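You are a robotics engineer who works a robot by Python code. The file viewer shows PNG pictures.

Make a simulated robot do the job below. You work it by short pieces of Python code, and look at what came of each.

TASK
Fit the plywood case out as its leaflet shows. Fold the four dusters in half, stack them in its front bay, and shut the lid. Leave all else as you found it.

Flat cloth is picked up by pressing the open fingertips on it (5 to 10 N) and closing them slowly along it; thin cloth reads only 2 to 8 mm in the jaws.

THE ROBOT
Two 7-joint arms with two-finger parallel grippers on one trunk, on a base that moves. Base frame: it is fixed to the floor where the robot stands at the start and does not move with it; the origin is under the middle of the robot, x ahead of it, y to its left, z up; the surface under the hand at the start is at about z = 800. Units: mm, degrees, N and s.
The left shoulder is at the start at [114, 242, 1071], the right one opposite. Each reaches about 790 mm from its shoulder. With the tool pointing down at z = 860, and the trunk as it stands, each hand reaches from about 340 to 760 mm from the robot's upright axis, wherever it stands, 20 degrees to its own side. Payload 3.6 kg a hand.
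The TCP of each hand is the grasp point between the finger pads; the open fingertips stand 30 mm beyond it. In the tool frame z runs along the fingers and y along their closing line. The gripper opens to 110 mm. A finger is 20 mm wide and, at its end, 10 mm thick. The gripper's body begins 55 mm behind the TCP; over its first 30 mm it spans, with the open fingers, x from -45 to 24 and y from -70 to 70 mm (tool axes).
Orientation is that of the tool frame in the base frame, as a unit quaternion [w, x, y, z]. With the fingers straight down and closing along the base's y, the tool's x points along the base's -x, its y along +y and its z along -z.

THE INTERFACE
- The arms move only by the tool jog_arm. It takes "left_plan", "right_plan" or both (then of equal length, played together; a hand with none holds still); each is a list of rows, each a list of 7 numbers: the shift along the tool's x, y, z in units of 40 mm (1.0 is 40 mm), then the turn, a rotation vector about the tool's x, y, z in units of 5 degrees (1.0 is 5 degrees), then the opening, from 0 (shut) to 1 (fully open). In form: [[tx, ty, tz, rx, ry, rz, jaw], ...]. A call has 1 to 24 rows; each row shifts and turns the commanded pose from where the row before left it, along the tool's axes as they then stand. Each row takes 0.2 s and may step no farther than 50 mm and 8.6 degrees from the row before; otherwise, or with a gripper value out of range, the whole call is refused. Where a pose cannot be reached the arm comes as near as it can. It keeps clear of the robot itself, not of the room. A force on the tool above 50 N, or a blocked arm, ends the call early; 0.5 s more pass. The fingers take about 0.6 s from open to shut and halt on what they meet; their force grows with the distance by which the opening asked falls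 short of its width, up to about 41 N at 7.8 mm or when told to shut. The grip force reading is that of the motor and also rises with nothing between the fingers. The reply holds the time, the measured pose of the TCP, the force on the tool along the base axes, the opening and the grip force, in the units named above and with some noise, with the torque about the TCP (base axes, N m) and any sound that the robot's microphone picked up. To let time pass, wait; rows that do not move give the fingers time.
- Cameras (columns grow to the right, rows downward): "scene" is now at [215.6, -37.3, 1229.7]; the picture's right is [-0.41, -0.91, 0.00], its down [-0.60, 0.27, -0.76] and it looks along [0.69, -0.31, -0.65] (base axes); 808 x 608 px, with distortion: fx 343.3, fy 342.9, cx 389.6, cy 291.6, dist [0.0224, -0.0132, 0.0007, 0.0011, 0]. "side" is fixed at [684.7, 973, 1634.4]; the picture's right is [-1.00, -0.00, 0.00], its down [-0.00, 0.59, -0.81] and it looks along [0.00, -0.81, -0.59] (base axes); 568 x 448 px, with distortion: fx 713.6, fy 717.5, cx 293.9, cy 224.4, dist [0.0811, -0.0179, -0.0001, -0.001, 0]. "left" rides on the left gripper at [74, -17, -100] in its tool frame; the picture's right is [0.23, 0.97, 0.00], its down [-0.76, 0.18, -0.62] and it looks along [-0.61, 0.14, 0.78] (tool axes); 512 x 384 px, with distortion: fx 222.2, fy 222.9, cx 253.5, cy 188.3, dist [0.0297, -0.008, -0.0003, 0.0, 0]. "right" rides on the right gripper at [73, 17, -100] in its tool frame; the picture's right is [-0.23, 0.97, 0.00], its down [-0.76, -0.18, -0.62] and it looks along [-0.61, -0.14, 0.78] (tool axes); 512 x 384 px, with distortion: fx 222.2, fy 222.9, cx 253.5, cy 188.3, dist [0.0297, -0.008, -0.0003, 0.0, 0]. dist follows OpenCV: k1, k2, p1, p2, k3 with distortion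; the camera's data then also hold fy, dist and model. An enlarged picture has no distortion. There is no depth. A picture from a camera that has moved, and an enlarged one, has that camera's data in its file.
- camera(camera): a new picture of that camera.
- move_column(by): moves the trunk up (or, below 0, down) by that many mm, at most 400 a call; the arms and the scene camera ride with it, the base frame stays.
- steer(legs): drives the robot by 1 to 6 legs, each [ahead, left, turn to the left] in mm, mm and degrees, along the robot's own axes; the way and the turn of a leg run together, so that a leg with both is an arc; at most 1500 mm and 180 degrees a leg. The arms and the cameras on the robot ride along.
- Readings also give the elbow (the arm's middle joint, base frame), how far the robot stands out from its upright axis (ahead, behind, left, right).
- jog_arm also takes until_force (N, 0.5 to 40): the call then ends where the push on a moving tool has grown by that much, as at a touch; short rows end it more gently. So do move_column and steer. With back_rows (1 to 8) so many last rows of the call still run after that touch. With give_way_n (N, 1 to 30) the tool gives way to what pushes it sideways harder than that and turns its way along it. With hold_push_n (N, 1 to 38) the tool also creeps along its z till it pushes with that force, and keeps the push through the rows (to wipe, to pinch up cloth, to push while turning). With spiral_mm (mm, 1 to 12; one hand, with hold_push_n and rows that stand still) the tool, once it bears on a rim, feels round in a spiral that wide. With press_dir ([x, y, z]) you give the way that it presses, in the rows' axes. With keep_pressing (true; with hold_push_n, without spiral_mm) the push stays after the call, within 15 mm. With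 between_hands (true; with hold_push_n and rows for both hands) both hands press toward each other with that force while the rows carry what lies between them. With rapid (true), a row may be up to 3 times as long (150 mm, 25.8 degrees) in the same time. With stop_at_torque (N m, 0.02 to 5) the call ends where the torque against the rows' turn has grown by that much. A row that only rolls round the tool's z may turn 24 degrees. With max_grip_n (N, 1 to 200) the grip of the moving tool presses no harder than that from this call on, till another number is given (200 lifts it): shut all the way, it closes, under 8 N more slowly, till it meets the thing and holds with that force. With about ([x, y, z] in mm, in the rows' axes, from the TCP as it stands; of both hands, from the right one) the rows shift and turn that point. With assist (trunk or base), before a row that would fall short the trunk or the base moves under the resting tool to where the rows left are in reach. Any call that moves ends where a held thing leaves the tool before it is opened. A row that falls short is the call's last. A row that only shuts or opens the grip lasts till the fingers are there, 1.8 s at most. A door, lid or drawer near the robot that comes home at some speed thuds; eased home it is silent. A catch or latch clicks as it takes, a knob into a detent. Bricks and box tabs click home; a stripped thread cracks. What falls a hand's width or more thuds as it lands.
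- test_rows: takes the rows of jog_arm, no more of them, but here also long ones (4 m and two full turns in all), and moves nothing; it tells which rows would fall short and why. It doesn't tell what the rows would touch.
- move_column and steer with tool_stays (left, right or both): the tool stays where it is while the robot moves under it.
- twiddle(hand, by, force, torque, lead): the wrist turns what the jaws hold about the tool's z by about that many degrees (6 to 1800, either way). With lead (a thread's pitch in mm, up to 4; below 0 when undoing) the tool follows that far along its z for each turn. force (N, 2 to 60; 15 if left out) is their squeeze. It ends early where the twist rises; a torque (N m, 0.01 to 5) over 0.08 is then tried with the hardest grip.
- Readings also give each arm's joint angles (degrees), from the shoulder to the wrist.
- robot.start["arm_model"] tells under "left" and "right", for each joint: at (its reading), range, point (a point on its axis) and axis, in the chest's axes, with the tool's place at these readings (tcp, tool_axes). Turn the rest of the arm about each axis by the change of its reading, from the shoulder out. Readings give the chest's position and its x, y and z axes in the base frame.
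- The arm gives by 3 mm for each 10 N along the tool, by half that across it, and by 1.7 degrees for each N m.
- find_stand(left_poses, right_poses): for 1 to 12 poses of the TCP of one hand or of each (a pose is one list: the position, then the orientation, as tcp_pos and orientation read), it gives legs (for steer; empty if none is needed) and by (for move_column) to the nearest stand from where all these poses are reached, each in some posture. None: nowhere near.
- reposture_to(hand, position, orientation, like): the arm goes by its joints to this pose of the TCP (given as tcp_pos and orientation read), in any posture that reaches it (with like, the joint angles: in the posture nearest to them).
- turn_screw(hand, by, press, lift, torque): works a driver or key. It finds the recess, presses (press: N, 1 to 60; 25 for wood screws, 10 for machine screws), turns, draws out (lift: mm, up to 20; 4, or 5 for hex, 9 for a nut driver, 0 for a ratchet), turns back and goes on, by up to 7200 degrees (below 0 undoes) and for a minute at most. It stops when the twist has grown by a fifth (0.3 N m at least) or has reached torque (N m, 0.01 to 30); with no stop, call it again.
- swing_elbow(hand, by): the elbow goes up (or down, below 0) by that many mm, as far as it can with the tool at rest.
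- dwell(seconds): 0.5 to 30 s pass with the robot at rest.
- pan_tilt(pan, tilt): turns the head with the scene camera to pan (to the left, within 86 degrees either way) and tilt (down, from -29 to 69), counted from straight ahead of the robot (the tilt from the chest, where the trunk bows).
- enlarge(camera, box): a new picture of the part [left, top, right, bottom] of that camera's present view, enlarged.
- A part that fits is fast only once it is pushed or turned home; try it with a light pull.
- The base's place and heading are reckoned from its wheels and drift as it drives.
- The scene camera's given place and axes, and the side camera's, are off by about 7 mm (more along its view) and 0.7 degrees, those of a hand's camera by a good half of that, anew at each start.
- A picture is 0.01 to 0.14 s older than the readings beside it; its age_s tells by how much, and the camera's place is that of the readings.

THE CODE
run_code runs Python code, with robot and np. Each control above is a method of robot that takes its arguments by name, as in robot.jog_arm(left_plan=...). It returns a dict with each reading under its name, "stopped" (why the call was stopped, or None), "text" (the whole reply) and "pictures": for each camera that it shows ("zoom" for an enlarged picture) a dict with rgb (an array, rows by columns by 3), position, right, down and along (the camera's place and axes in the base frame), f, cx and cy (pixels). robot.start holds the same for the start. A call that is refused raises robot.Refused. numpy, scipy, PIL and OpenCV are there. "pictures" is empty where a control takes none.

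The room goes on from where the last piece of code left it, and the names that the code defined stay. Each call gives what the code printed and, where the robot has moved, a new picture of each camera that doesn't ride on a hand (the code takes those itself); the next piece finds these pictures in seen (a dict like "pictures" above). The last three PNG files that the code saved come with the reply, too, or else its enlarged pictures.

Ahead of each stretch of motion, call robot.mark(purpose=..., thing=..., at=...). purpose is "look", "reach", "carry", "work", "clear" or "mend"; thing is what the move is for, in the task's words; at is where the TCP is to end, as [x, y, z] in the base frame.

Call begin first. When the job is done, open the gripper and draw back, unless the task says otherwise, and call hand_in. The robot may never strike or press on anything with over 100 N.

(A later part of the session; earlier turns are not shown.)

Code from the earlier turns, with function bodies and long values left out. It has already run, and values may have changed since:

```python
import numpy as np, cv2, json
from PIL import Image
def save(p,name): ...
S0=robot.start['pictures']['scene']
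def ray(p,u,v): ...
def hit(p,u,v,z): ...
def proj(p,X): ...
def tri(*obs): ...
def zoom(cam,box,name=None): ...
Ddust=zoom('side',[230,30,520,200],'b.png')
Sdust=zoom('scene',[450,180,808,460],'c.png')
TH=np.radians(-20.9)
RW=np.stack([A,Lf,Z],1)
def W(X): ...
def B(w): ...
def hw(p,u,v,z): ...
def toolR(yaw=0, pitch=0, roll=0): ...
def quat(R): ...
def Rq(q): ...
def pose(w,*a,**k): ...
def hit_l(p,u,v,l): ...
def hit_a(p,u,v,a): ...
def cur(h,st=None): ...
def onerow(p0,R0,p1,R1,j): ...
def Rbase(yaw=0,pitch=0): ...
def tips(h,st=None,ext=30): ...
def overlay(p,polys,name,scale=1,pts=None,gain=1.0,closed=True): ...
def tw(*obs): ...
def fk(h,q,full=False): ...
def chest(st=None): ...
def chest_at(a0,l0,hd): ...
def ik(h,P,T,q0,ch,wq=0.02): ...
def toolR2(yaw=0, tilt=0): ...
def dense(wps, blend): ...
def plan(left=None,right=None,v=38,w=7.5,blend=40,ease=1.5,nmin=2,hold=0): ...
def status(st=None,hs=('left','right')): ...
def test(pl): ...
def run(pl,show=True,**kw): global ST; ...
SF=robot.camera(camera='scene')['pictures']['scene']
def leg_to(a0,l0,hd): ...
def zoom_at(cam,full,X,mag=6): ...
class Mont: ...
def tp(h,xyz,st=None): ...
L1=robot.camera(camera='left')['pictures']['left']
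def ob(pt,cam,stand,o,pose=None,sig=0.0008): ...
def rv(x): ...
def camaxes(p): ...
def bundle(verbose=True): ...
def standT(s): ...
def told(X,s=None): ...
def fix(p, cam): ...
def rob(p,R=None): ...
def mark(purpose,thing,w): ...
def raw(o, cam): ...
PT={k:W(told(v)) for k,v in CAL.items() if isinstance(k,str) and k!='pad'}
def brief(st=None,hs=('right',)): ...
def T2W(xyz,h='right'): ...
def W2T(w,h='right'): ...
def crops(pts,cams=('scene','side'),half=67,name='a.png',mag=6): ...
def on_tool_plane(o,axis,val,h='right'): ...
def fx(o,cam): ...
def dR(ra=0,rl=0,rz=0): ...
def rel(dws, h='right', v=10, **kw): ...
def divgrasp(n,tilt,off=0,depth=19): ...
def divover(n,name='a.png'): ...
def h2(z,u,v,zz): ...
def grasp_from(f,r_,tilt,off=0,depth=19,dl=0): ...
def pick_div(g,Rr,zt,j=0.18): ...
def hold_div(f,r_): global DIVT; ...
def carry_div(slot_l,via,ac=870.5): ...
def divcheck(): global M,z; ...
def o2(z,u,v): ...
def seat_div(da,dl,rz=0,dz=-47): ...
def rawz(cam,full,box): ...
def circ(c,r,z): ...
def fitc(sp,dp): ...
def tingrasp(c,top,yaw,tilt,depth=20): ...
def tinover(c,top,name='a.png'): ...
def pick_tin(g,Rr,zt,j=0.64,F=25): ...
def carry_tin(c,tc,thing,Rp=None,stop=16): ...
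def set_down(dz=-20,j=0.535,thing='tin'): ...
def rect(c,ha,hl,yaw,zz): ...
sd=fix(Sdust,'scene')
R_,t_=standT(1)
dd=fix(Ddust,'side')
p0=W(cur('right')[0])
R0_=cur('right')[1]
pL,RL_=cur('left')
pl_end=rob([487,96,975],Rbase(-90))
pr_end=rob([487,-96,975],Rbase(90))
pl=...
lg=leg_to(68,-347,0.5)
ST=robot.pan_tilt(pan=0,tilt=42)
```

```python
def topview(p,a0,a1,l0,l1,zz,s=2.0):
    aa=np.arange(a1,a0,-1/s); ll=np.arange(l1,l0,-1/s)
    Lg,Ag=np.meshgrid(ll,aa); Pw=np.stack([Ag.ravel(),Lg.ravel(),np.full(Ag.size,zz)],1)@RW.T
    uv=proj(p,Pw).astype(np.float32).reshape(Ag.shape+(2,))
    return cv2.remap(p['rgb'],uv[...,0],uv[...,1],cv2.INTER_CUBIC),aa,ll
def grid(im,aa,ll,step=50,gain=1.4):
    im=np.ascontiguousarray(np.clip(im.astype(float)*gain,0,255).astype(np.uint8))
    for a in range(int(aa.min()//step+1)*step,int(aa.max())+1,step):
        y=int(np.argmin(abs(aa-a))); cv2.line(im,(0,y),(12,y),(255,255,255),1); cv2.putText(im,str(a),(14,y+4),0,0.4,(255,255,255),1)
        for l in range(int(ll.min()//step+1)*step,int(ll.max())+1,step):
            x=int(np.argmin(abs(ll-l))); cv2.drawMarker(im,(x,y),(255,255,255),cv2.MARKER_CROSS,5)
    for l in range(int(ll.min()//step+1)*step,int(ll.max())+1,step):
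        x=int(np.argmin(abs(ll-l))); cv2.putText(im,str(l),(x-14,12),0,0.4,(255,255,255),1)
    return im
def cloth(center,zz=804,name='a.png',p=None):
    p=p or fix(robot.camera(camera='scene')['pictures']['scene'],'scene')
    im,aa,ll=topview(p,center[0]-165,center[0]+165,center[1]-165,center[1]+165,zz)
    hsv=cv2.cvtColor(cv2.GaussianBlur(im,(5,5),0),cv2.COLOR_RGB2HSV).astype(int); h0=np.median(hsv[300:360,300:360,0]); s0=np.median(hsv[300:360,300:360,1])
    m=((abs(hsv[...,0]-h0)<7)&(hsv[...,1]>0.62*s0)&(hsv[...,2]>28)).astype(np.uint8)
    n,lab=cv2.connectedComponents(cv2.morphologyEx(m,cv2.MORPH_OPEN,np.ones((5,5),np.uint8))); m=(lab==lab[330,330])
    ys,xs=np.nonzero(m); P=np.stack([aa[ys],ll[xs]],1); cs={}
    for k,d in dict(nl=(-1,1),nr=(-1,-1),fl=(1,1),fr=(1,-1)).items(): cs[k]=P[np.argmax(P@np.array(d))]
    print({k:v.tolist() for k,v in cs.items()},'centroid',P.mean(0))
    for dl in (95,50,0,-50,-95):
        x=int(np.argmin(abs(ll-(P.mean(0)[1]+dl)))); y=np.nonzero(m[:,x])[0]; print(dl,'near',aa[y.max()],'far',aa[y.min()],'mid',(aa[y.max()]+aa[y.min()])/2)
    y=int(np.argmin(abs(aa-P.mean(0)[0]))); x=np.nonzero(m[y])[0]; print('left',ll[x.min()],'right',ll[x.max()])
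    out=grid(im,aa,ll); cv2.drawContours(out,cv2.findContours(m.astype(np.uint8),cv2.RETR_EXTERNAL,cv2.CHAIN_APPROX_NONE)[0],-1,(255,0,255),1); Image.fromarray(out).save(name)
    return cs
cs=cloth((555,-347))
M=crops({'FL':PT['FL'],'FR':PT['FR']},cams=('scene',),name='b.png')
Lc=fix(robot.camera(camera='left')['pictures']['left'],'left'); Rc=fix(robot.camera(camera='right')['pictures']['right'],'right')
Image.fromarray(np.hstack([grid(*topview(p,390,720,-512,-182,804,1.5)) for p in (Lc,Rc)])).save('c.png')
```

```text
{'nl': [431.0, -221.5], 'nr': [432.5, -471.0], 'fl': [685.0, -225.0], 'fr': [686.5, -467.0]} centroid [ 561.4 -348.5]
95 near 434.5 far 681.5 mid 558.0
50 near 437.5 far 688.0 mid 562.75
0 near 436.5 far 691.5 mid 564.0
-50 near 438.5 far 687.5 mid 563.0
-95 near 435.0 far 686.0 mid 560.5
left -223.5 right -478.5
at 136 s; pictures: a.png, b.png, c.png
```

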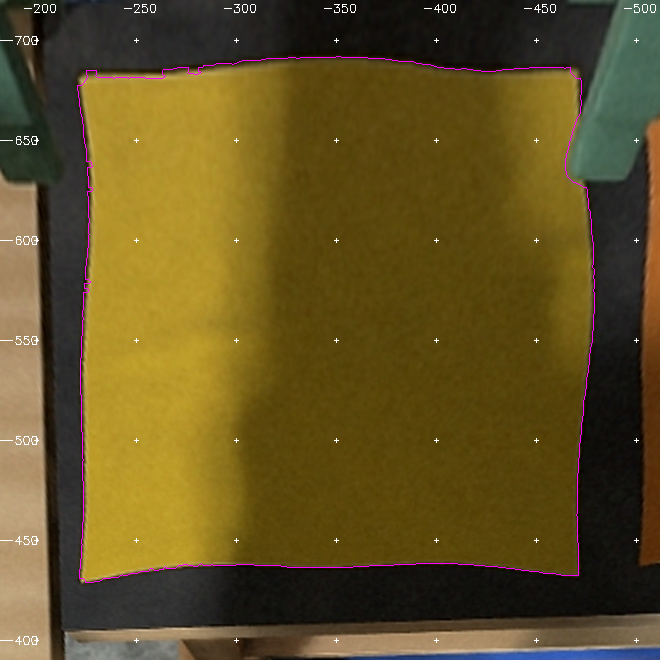

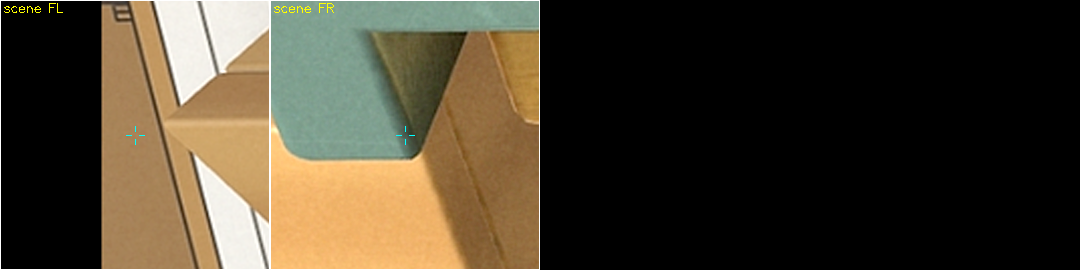

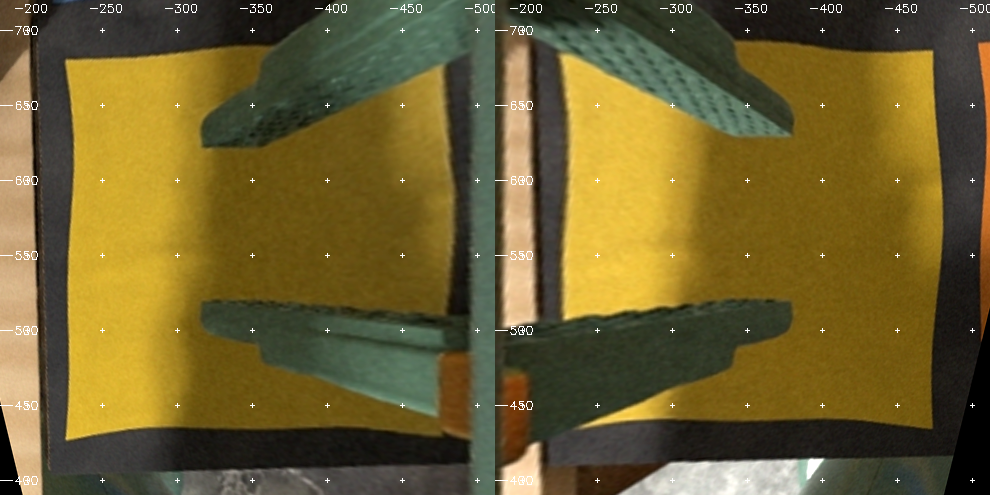

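```python
def clothR(yaw=0,pitch=0): return toolR(-90+yaw,pitch),toolR(90+yaw,pitch)
def pinch(pl_,pr_,yaw,thing,j=0.45,F=7,zc=839):
    RLc,RRc=clothR(yaw)
    mark('reach',thing,[pr_[0],pr_[1],834])
    pl=plan(left=[(B([*pl_,zc+35]),RLc,j),(B([*pl_,zc]),RLc,j)],right=[(B([*pr_,zc+35]),RRc,j),(B([*pr_,zc]),RRc,j)],v=34,blend=20,ease=2)
    if not test(pl): return False
    run(pl)
    if ST['stopped']: return False
    mark('work',thing,[pr_[0],pr_[1],834])
    rows=[[0,0,0,0,0,0,j]]*5+[[0,0,0,0,0,0,float(x)] for x in np.linspace(j,0,10)[1:]]+[[0,0,0,0,0,0,0.0]]*2
    run({'left_plan':rows,'right_plan':rows},hold_push_n=F)
    return True
pinch((556,-254),(561,-451),1.0,'yellow duster')
zoom('scene',[250,330,560,520],'a.png')
Image.fromarray(np.hstack([robot.camera(camera=c)['pictures'][c]['rgb'] for c in('left','right')])).save('b.png')
```

```text
7 rows: every row is in reach
>> ["left joints allow a turn about the tool's z of: [220.0, -180.0]", "right joints allow a turn about the tool's z of: [190.0, -220.0]"]
left W [ 556.1 -254.   839.4] z [-0.003, -0.001, -1.0] y [1.0, 0.021, -0.003] F [-0.3  0.2 -0.3] M [-0.05, -0.05, -0.01] gap 48.4 grip 0.1 q [112.0, 27.0, -107.0, 107.0, 119.0, -89.0, 16.0] elbow [ 472.   13. 1104.]
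right W [ 561.2 -451.6  839. ] z [-0.002, 0.001, -1.0] y [-1.0, -0.019, 0.002] F [-0.  -0.4 -0.5] M [0.07, -0.02, 0.02] gap 50.3 grip 0.1 q [97.0, 31.0, -89.0, 107.0, 117.0, -108.0, 19.0] elbow [ 463. -724. 1038.]
t 138.2 base W [  65.9 -346.9] 0.0 chest [ 164.1 -346.  1080.7] stopped None
left joints allow a turn about the tool's z of [220.0, -180.0]
right joints allow a turn about the tool's z of [190.0, -220.0]
>> ['left_mean force: [-2.1, 1.33, 6.67]', 'right_mean force: [-0.69, -0.42, 6.52]', "left joints allow a turn about the tool's z of: [200.0, -180.0]", "right joints allow a turn about the tool's z of: [180.0, -220.0]"]
left W [ 554.5 -254.4  835.7] z [0.002, -0.001, -1.0] y [1.0, 0.017, 0.002] F [-3.9  2.   9.6] M [-0.02, 0.06, 0.0] gap 2.0 grip 40.7 q [112.0, 27.0, -107.0, 107.0, 118.0, -89.0, 16.0] elbow [ 473.   13. 1101.]
right W [ 560.3 -450.6  833.4] z [0.004, -0.001, -1.0] y [-1.0, -0.015, -0.004] F [ 0.2 -0.6  4.4] M [-0.01, -0.01, 0.02] gap 6.2 grip 9.3 q [96.0, 31.0, -89.0, 107.0, 116.0, -107.0, 19.0] elbow [ 462. -723. 1034.]
t 146.6 base W [  65.9 -346.9] 0.0 chest [ 162.8 -345.7 1081.2] stopped None
left_mean force [-2.1, 1.33, 6.67]
right_mean force [-0.69, -0.42, 6.52]
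left joints allow a turn about the tool's z of [200.0, -180.0]
right joints allow a turn about the tool's z of [180.0, -220.0]
at 147 s; pictures: scene, side, a.png, b.png
```

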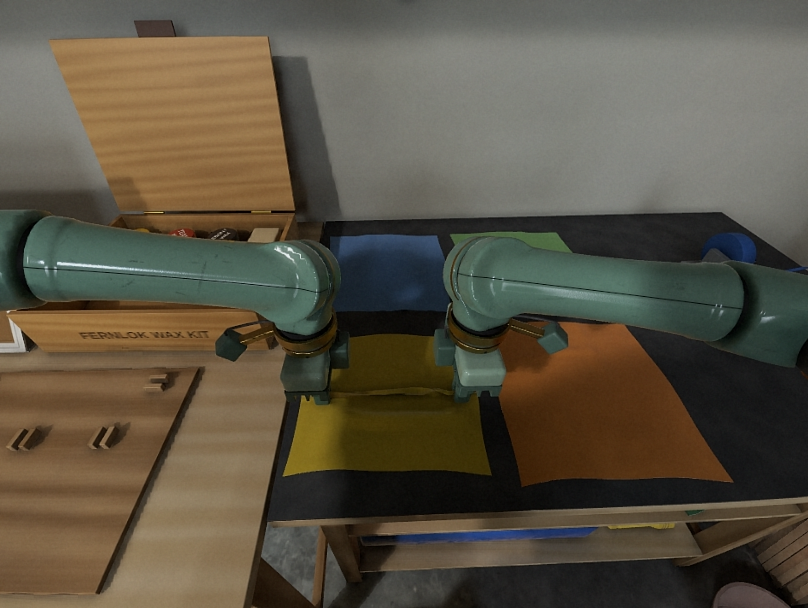

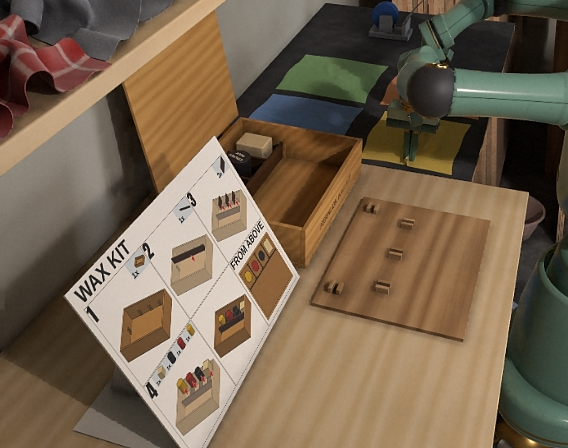

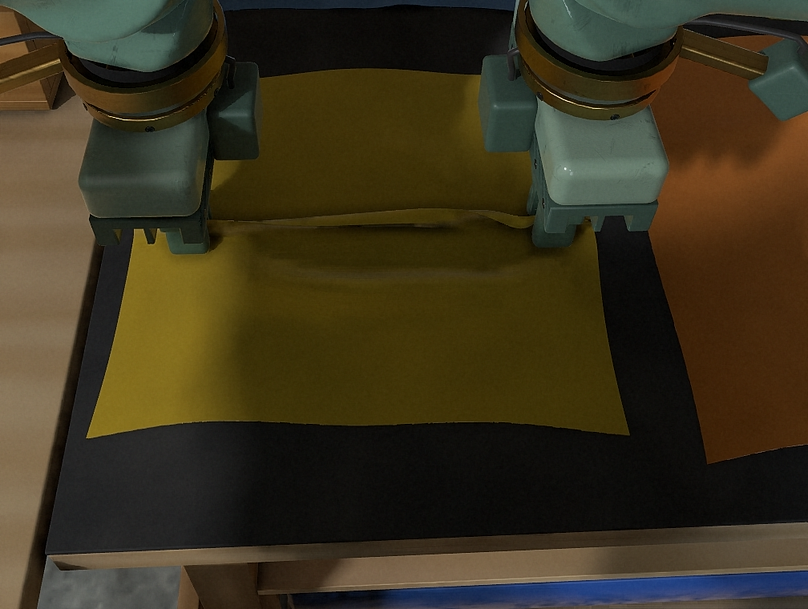

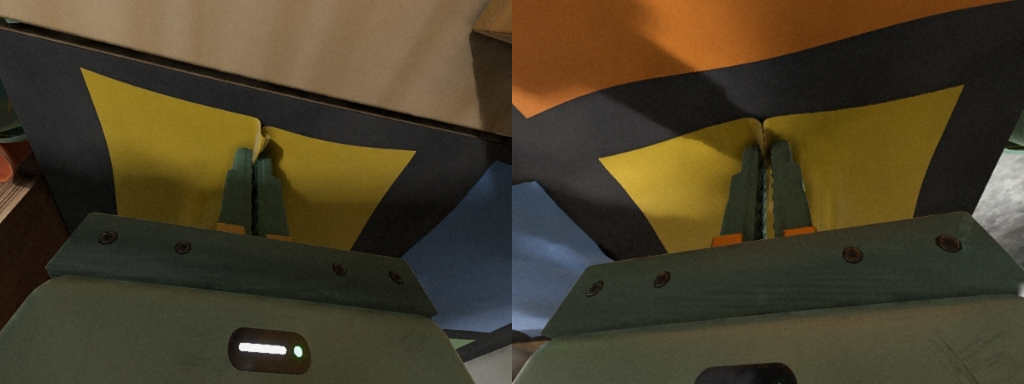

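```python
def halves(name='a.png',zz=804):
    ims=[]
    for h in('left','right'):
        p=fix(robot.camera(camera=h)['pictures'][h],h); c=W(cur(h)[0]); s=1 if h=='left' else -1
        im,aa,ll=topview(p,c[0]-130,c[0]+130,c[1]+s*20-60,c[1]+s*20+60,zz,2.5)
        ims.append(grid(im,aa-c[0],ll-c[1],20,1.6))
    Image.fromarray(np.hstack(ims)).save(name)
halves()
run({'left_plan':[[0,0,0,0,0,0,0.0]]*2,'right_plan':[[0,0,0,0,0,0,0.0]]*2},max_grip_n=200)
```

```text
>> ['left_mean force: [-2.91, 2.92, 8.57]', 'right_mean force: [-0.5, -0.78, 5.15]', "left joints allow a turn about the tool's z of: [200.0, -180.0]", "right joints allow a turn about the tool's z of: [180.0, -220.0]"]
left W [ 554.6 -254.5  835.7] z [0.002, -0.001, -1.0] y [1.0, 0.017, 0.002] F [-3.8  1.8  8.4] M [-0.02, 0.08, 0.0] gap 2.0 grip 41.0 q [112.0, 27.0, -107.0, 107.0, 118.0, -89.0, 16.0] elbow [ 473.   13. 1101.]
right W [ 560.3 -450.6  833.3] z [0.004, -0.001, -1.0] y [-1.0, -0.015, -0.004] F [-0.  -0.8  5.3] M [-0.03, 0.01, 0.01] gap 6.2 grip 9.7 q [96.0, 31.0, -89.0, 107.0, 116.0, -107.0, 19.0] elbow [ 462. -723. 1034.]
t 147.1 base W [  65.9 -346.8] 0.0 chest [ 162.8 -345.7 1081.2] stopped None
left_mean force [-2.91, 2.92, 8.57]
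right_mean force [-0.5, -0.78, 5.15]
left joints allow a turn about the tool's z of [200.0, -180.0]
right joints allow a turn about the tool's z of [180.0, -220.0]
at 147 s; pictures: scene, side, a.png
```

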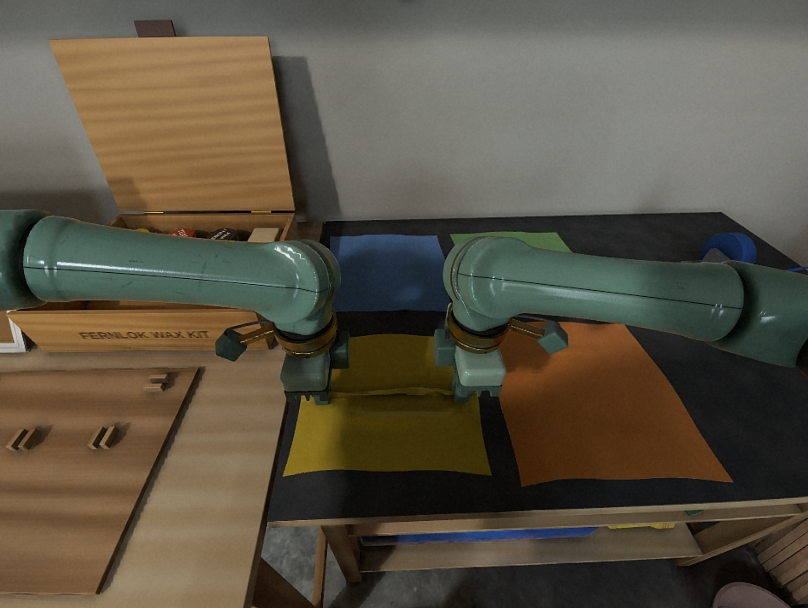

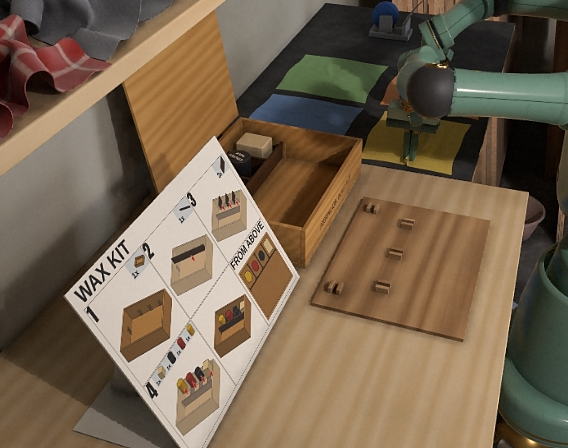

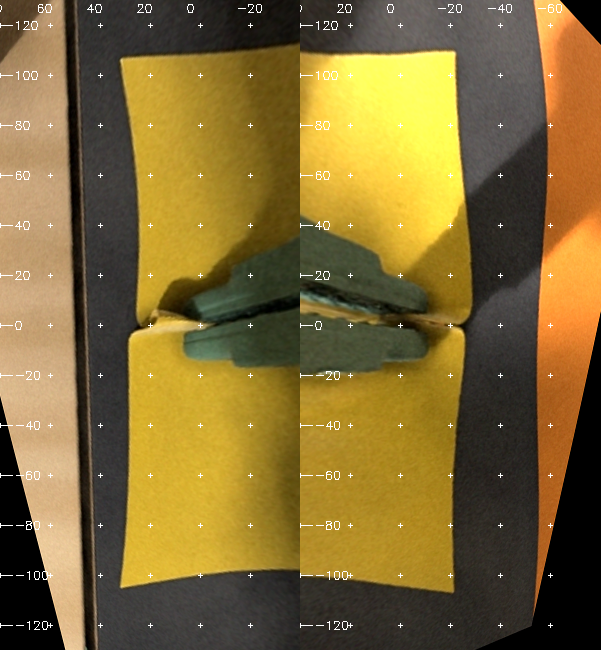

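```python
r=run({'right_plan':[[0,0,-0.01,0,0,0,0.0],[0,0,0,0,0,0,0.0]]},max_grip_n=200)
print(r['text'])
```

```text
>> ["right joints allow a turn about the tool's z of: [180.0, -220.0]"]
right W [ 560.4 -450.5  833.4] z [0.007, -0.0, -1.0] y [-1.0, -0.017, -0.007] F [ 0.2 -0.5  4.3] M [0.01, -0.03, 0.01] gap 6.2 grip 9.6 q [96.0, 31.0, -89.0, 107.0, 116.0, -107.0, 19.0] elbow [ 462. -723. 1034.]
t 147.6 base W [  65.9 -346.9] 0.0 chest [ 162.9 -345.8 1081.2] stopped None
right joints allow a turn about the tool's z of [180.0, -220.0]
time_s: 147.6
left_tcp_pos: [427.3, -435.6, 835.7]
left_orientation: [0.001, 0.819, 0.574, 0.0]
left_contact_force: [-2.9, 3.1, 8.7]
left_moment: [-0.01, 0.09, 0.0]
left_finger_gap: 2.0
left_grip_force: 40.6
left_joint angles: [111.5, 27.0, -107.2, 107.0, 117.6, -89.0, 16.1]
left_elbow: [446.1, -156.9, 1101.0]
right_tcp_pos: [362.8, -620.8, 833.4]
right_orientation: [0.002, -0.574, 0.819, -0.003]
right_contact_force: [0.0, -0.5, 4.3]
right_moment: [0.0, -0.03, 0.01]
right_finger_gap: 6.2
right_grip_force: 9.6
right_joint angles: [96.4, 30.9, -89.2, 106.9, 115.8, -107.4, 19.3]
right_elbow: [174.0, -840.0, 1034.1]
right joints allow a turn about the tool's z of: [180.0, -220.0]
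trunk travel left (down, up): [-194.0, 569.0]
robot x, y, heading: [-62.2, -347.6, -20.9]
stands out: [540.0, 290.0, 420.0, 440.0]
chest position: [28.8, -381.1, 1081.2]
chest axes: [[0.9025, -0.3451, -0.2576], [0.3572, 0.934, 0.0], [0.2406, -0.092, 0.9662]]
head pan, tilt: [0.1, 41.9]
at 148 s; pictures: scene, side
```

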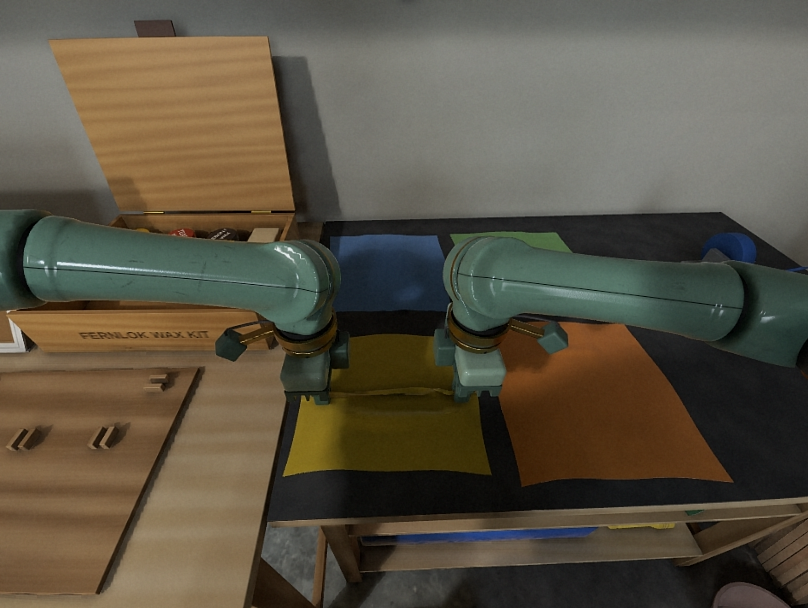

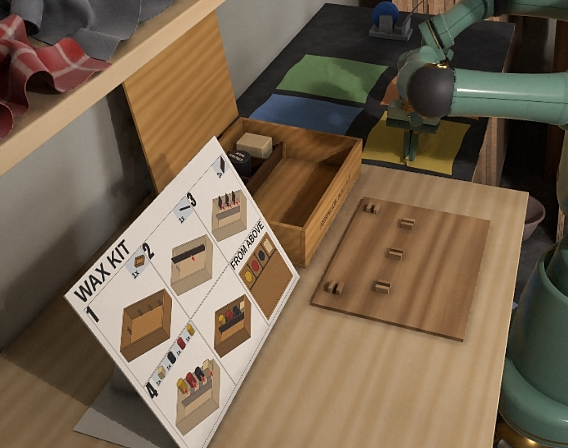

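```python
mark('mend','yellow duster',W(cur('right')[0]))
r=run({'right_plan':[[0,0,0,0,0,0,0.08],[0,0,0,0,0,0,0.0],[0,0,0,0,0,0,0.0]]},max_grip_n=200)
Image.fromarray(np.hstack([zoom(c,[190,90,320,230])['rgb'] for c in('left','right')])).save('b.png')
```

```text
>> ['left_mean force: [-3.37, 3.17, 8.86]', 'right_mean force: [0.2, 0.55, -0.08]', "right joints allow a turn about the tool's z of: [190.0, -220.0]"]
right W [ 560.5 -450.4  833.9] z [0.006, 0.001, -1.0] y [-1.0, -0.017, -0.006] F [-1.2  1.6  1.8] M [0.09, 0.04, 0.02] gap 2.0 grip 19.1 q [96.0, 31.0, -89.0, 107.0, 116.0, -107.0, 19.0] elbow [ 462. -724. 1034.]
t 154.7 base W [  65.9 -346.9] 0.0 chest [ 163.  -345.6 1081.2] stopped None
left_mean force [-3.37, 3.17, 8.86]
right_mean force [0.2, 0.55, -0.08]
right joints allow a turn about the tool's z of [190.0, -220.0]
at 155 s; pictures: scene, side, b.png
```

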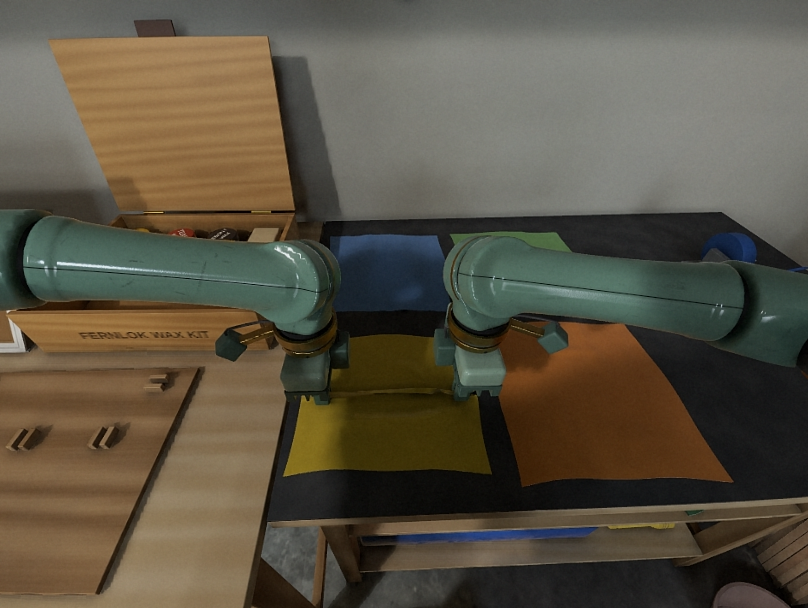

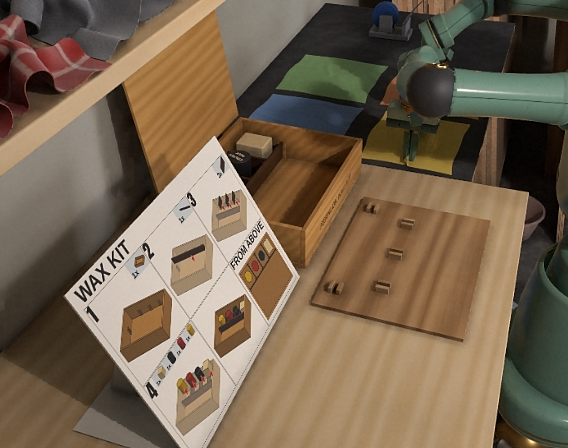

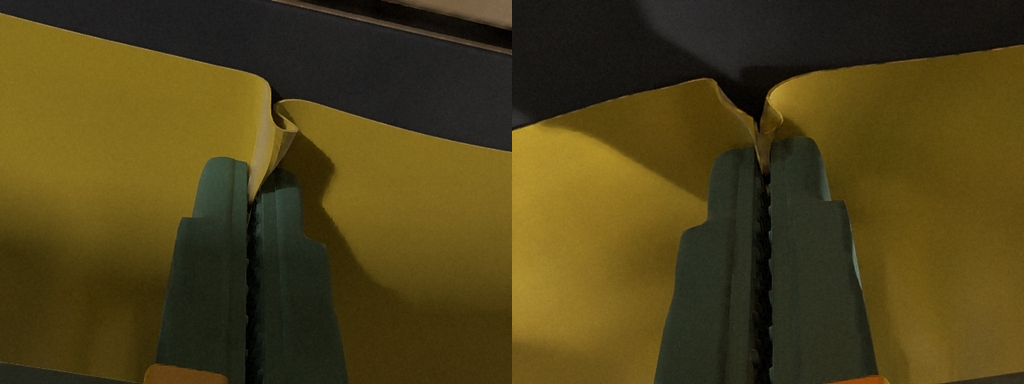

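```python
def pair(a,l,zz,pitch=0,yaw=0,j=None):
    # both hands, the middle of the fingertips at (a,l,zz)
    RLc,RRc=clothR(yaw,pitch); e=np.array([-np.sin(np.radians(yaw)),np.cos(np.radians(yaw)),0])*SP/2
    c=np.array([a,l,zz],float); zt=W(RLc[:,2])
    return (B(c+e-30*zt+[0,0,DZ/2]),RLc,j),(B(c-e-30*zt-[0,0,DZ/2]),RRc,j)
def plan2(wps,**kw):
    ps=[pair(*w) for w in wps]; return plan(left=[p[0] for p in ps],right=[p[1] for p in ps],**kw)
def pairnow():
    a_,b_=T2W([0,0,30],'left'),T2W([0,0,30],'right'); d=a_-b_
    return (a_+b_)/2,float(np.hypot(d[0],d[1])),float(np.degrees(np.arctan2(-d[0],d[1]))),d[2]
c,SP,yw,DZ=pairnow(); print(c,SP,yw,DZ); SP-=0.5
mark('work','yellow duster',[680,c[1]-98,1042])
pl=plan2([(c[0],c[1],c[2]+150,0,0.5),(685,c[1],1015,10,0)],v=24,blend=45,ease=3,hold=2)
if test(pl): run(pl)
def clothpics():
    Image.fromarray(np.hstack([robot.camera(camera=c)['pictures'][c]['rgb'] for c in('left','right')])).save('b.png')
    s=fix(robot.camera(camera='scene')['pictures']['scene'],'scene'); d=fix(robot.camera(camera='side')['pictures']['side'],'side')
    c=pairnow()[0]-[0,0,40]
    save(zoom_at('scene',s,B(c),2.7),'a.png'); save(zoom_at('side',d,B(c),3),'c.png')
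clothpics()
```

```text
[ 557.7 -352.4  804.8] 195.92088146034664 1.7509420252201022 1.7995801032947156
17 rows: every row is in reach
>> ['left_mean force: [-0.18, 0.19, 0.0]', 'right_mean force: [-0.05, 0.09, -0.29]', "left joints allow a turn about the tool's z of: [210.0, -200.0]", "right joints allow a turn about the tool's z of: [200.0, -200.0]"]
left W [ 682.  -254.7 1042.4] z [0.169, 0.003, -0.986] y [0.986, 0.005, 0.169] F [-0.3  0.1  0. ] M [-0.08, -0.02, 0.0] gap 2.0 grip 40.7 q [128.0, 18.0, -98.0, 74.0, 139.0, -109.0, 1.0] elbow [ 465.  -34. 1194.]
right W [ 682.  -450.3 1039.5] z [0.171, -0.004, -0.985] y [-0.985, -0.004, -0.171] F [-0.1  0.2 -0.2] M [0.06, -0.01, 0.02] gap 2.0 grip 18.9 q [119.0, 20.0, -83.0, 76.0, 134.0, -123.0, 9.0] elbow [ 476. -669. 1151.]
t 158.6 base W [  66.  -346.9] 0.0 chest [ 164.4 -346.2 1080.7] stopped None
left_mean force [-0.18, 0.19, 0.0]
right_mean force [-0.05, 0.09, -0.29]
left joints allow a turn about the tool's z of [210.0, -200.0]
right joints allow a turn about the tool's z of [200.0, -200.0]
at 159 s; pictures: scene, side, b.png, a.png, c.png
```

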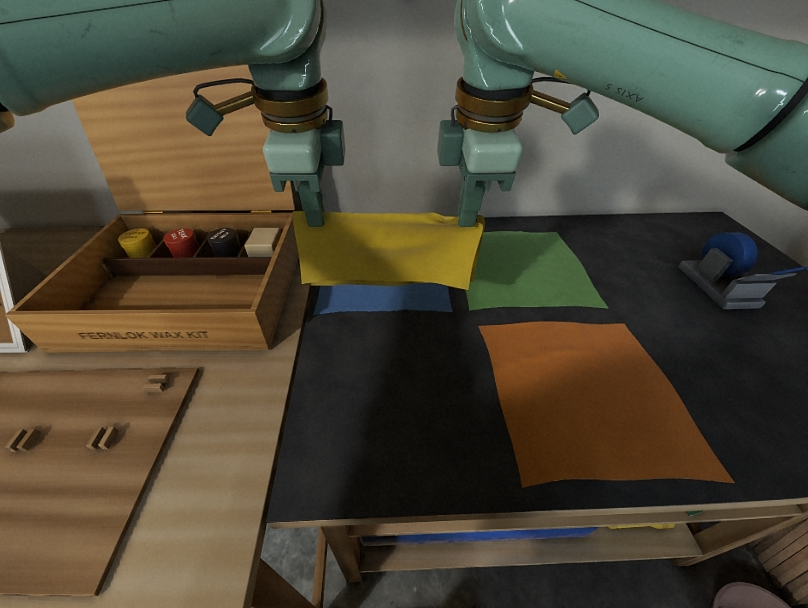

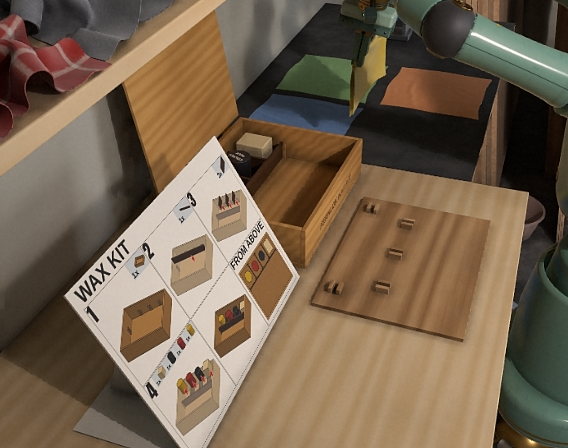

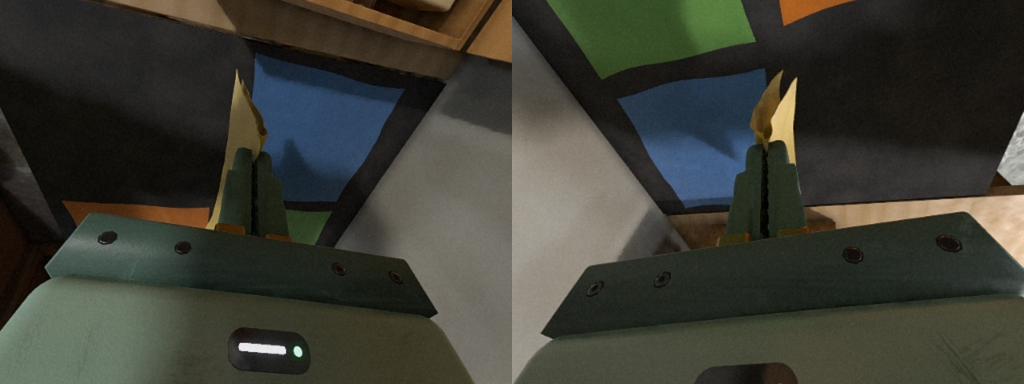

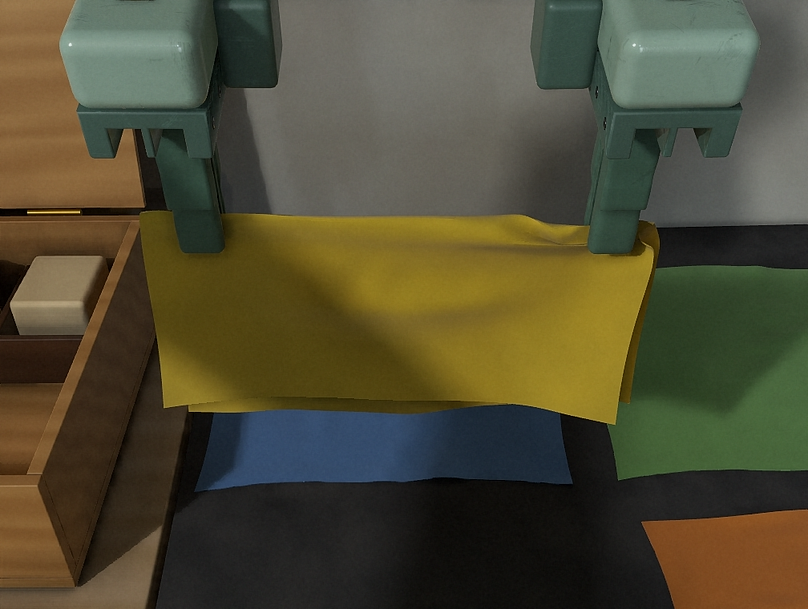

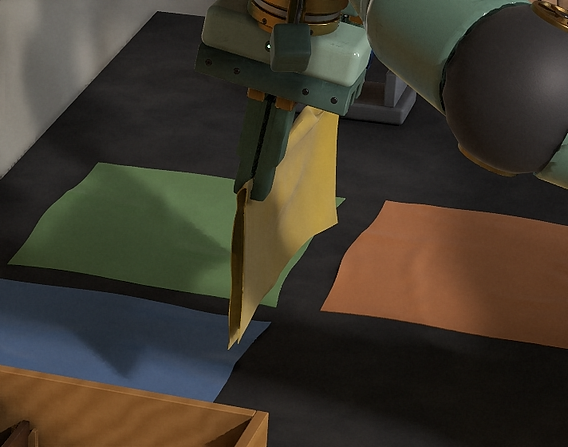

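```python
s=fix(seen['scene'],'scene')
for zz in (0,300,600,750): print(zz,'S0 piece',hw(S0,480,590,zz),'SF foot',hw(SF,157,578,zz),'L1 foot',hw(L1,270,148,zz),'now leg',hw(s,262,565,zz),hw(s,318,600,zz),'bench leg',hw(s,350,582,zz))
M=crops({'FL':PT['FL'],'FR':PT['FR'],'RR':PT['RR'],'RL':PT['RL']},cams=('scene',))
zoom('scene',[220,500,420,608],'b.png'); zoom('side',[460,230,568,448],'c.png');
```

```text
0 S0 piece [ 384.1 -212.8    0. ] SF foot [331.6 673.3   0. ] L1 foot [337.8 688.9   0. ] now leg [508.3  19.    0. ] [ 432.1 -152.     0. ] bench leg [ 468.8 -235.4    0. ]
300 S0 piece [ 342.8 -150.6  300. ] SF foot [293.9 507.2 300. ] L1 foot [298.9 529.9 300. ] now leg [455.8 -69.8 300. ] [ 398.  -199.5  300. ] bench leg [ 425.9 -262.7  300. ]
600 S0 piece [301.5 -88.4 600. ] SF foot [256.2 341.2 600. ] L1 foot [260. 371. 600.] now leg [ 403.4 -158.6  600. ] [ 364. -247.  600.] bench leg [ 383.  -290.1  600. ]
750 S0 piece [280.8 -57.3 750. ] SF foot [237.3 258.2 750. ] L1 foot [240.6 291.5 750. ] now leg [ 377.1 -203.   750. ] [ 346.9 -270.7  750. ] bench leg [ 361.5 -303.7  750. ]
at 159 s; pictures: a.png, b.png, c.png
```

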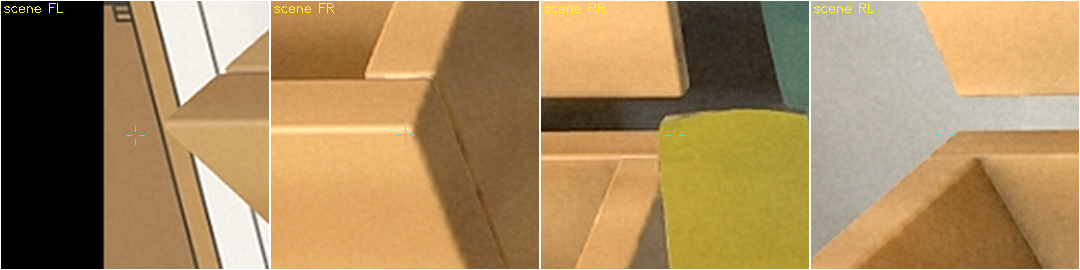

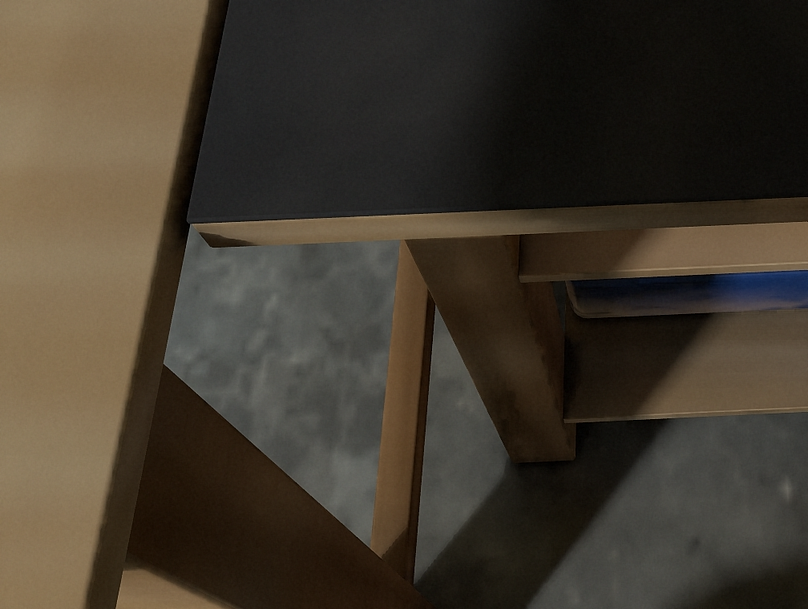

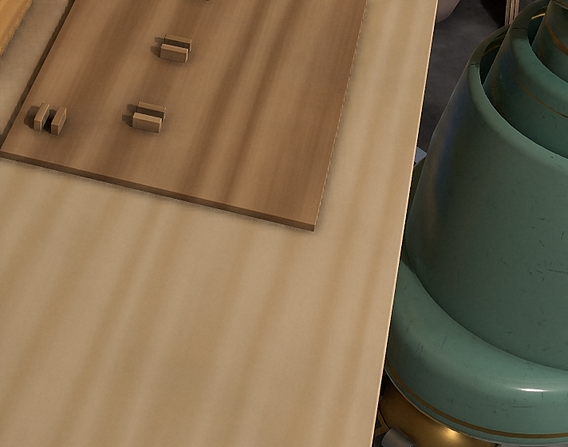

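```python
print(hw(*M(165,124),890.1)-PT['FL'],hw(*M(413,128),890.1)-PT['FR'],hw(*M(960,131),890.1)-PT['RL'])
def basew():
    b=ST['robot x, y, heading']; w=W([b[0],b[1],0]); return np.array([w[0],w[1],b[2]-np.degrees(TH)])
c=pairnow()[0]; b=basew()
lg=leg_to(54,b[1]+(8-c[1]),0); print(lg)
mark('carry','yellow duster',[690,8-98,855])
ST=robot.steer(legs=[lg]); status()
M=crops({'FL':PT['FL'],'FR':PT['FR'],'RR':PT['RR'],'RL':PT['RL']},cams=('scene',))
```

```text
[ 1.9 -2.  -0. ] [ 1.1 -0.6  0. ] [ 1.4 -1.7 -0. ]
[-11.988030708165782, 360.5049462618368, 0.0]
left W [ 673.1  105.8 1042.6] z [0.17, 0.004, -0.985] y [0.985, 0.002, 0.17] F [-0.3  0.1  0.1] M [-0.05, -0.01, 0.0] gap 2.0 grip 41.0 q [128.0, 18.0, -98.0, 74.0, 139.0, -109.0, 1.0] elbow [ 457.  325. 1194.]
right W [ 672.3  -89.3 1040.3] z [0.171, -0.004, -0.985] y [-0.985, -0.003, -0.171] F [-0.1  0.1 -0.1] M [0.05, -0.01, 0.03] gap 2.0 grip 19.3 q [119.0, 20.0, -83.0, 76.0, 134.0, -123.0, 9.0] elbow [ 466. -308. 1151.]
t 162.1 base W [64.7 13.5] 0.1 chest [ 155.5   15.5 1080.7] stopped None
at 162 s; pictures: scene, side, a.png
```

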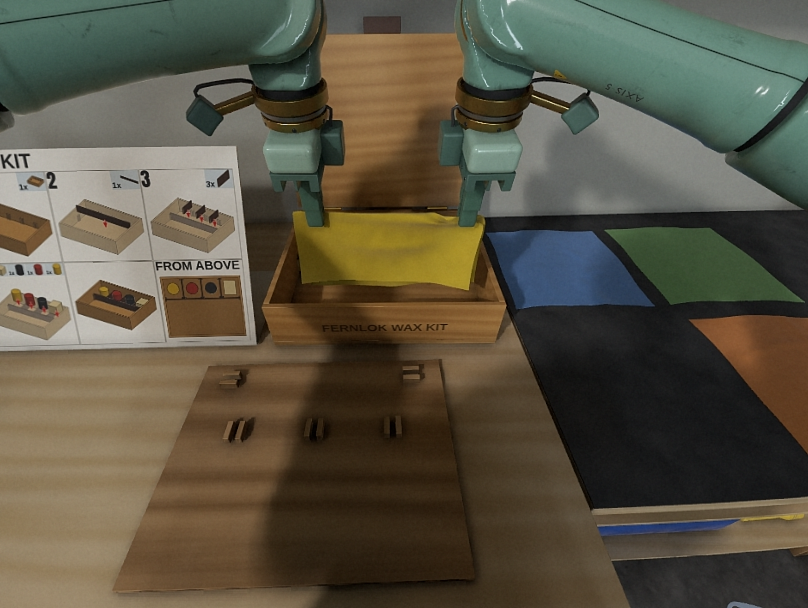

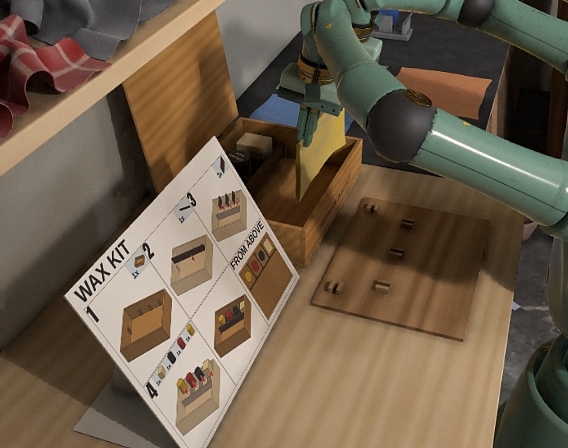

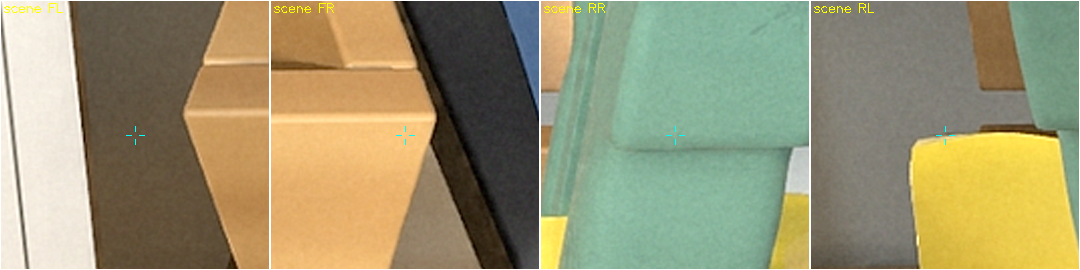

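```python
def caseoff(fl,fr):
    global CO,CY
    a_,b_=hw(*M(*fl),890.1),hw(*M(*fr),890.1); CO=((a_-PT['FL'])+(b_-PT['FR']))/2
    d=a_-b_; CY=float(np.degrees(np.arctan2(-d[0],d[1]))); print(a_,b_,'offset',CO,'yaw',CY)
caseoff((184,113),(437,116))
print(pairnow())
d=fix(seen['side'],'side'); s=fix(seen['scene'],'scene')
print('cloth bottom',hit_a(s,302,284,676),hit_a(s,470,290,676),'top',hit_a(s,293,211,676),hit_a(s,485,217,676))
def laypath(h,lc=10,a_end=692,zend=826):
    o=CO; l=lc+o[1]
    return [(765+o[0],l,985+h*0.5,18,CY),(806+o[0],l,935+h,20,CY)], [(790+o[0],l,916+h,20,CY),(752+o[0],l,886+h,19,CY),(715+o[0],l,852+h,17,CY),(a_end+o[0],l,zend+h,15,CY)]
w1,w2=laypath(0)
test(plan2(w1+w2,v=20,blend=15))
```

```text
[641.3 196.5 890.1] [ 641.7 -160.9  890.1] offset [ 3.4 -4.9  0. ] yaw 0.06412507620626672
(array([ 677.8,    8.2, 1011.9]), 195.39054636360808, -0.23343827227145877, np.float64(2.2921386774794428))
cloth bottom [676.  141.5 905.1] [ 676.  -113.9  890. ] top [ 676.   131.7 1027. ] [ 676.  -113.8 1016.2]
17 rows: every row is in reach
at 162 s; pictures: scene, side
```

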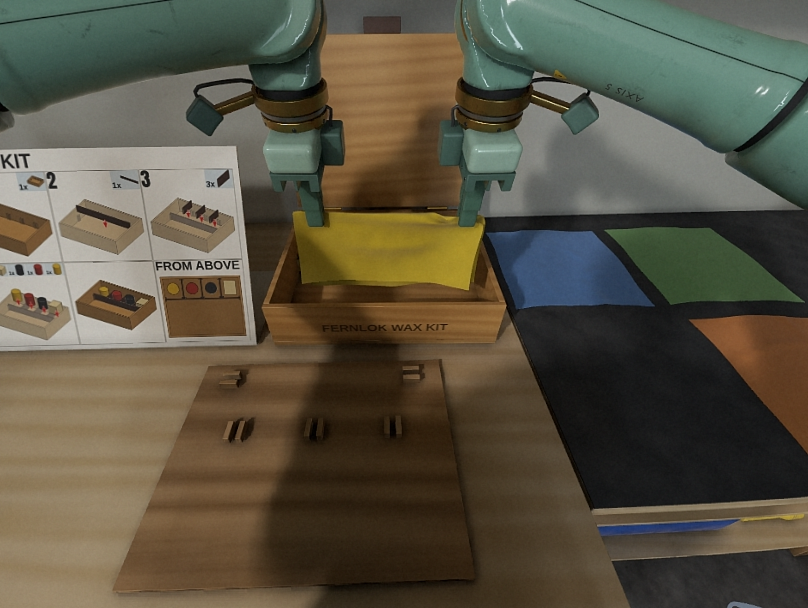

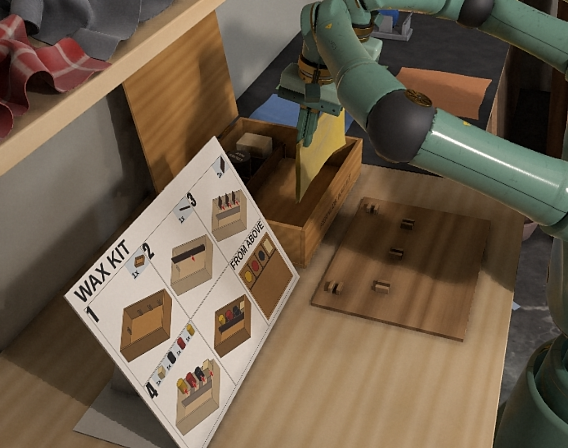

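```python
def laypath(h,lc=11,a_end=698,zend=825):
    o=CO; l=lc+o[1]
    return [(765+o[0],l,990+h*0.5,18,CY),(808+o[0],l,940+h,20,CY)], [(794+o[0],l,919+h,20,CY),(756+o[0],l,887+h,18,CY),(720+o[0],l,853+h,16,CY),(a_end+o[0],l,zend+h,14,CY)]
w1,w2=laypath(0)
pl=plan2(w1,v=22,blend=25,ease=2.5,hold=1)
if test(pl): run(pl)
clothpics()
```

```text
11 rows: every row is in reach
>> ["left joints allow a turn about the tool's z of: [150.0, -210.0]", "right joints allow a turn about the tool's z of: [200.0, -140.0]"]
left W [800.7 103.4 969. ] z [0.342, -0.0, -0.94] y [0.94, 0.004, 0.342] F [-0.1  0.6  0.2] M [-0.09, 0.03, -0.02] gap 2.0 grip 40.9 q [114.0, 3.0, -94.0, 38.0, 114.0, -94.0, -26.0] elbow [ 484.  245. 1121.]
right W [801.6 -92.  966.8] z [0.339, -0.004, -0.941] y [-0.941, 0.001, -0.339] F [-0.5 -0.1 -0.1] M [0.04, -0.05, 0.03] gap 2.0 grip 19.2 q [108.0, 5.0, -76.0, 40.0, 101.0, -102.0, -24.0] elbow [ 487. -228. 1096.]
t 164.7 base W [64.7 13.5] 0.1 chest [ 155.6   15.3 1080.7] stopped None
left joints allow a turn about the tool's z of [150.0, -210.0]
right joints allow a turn about the tool's z of [200.0, -140.0]
at 165 s; pictures: scene, side, b.png, a.png, c.png
```

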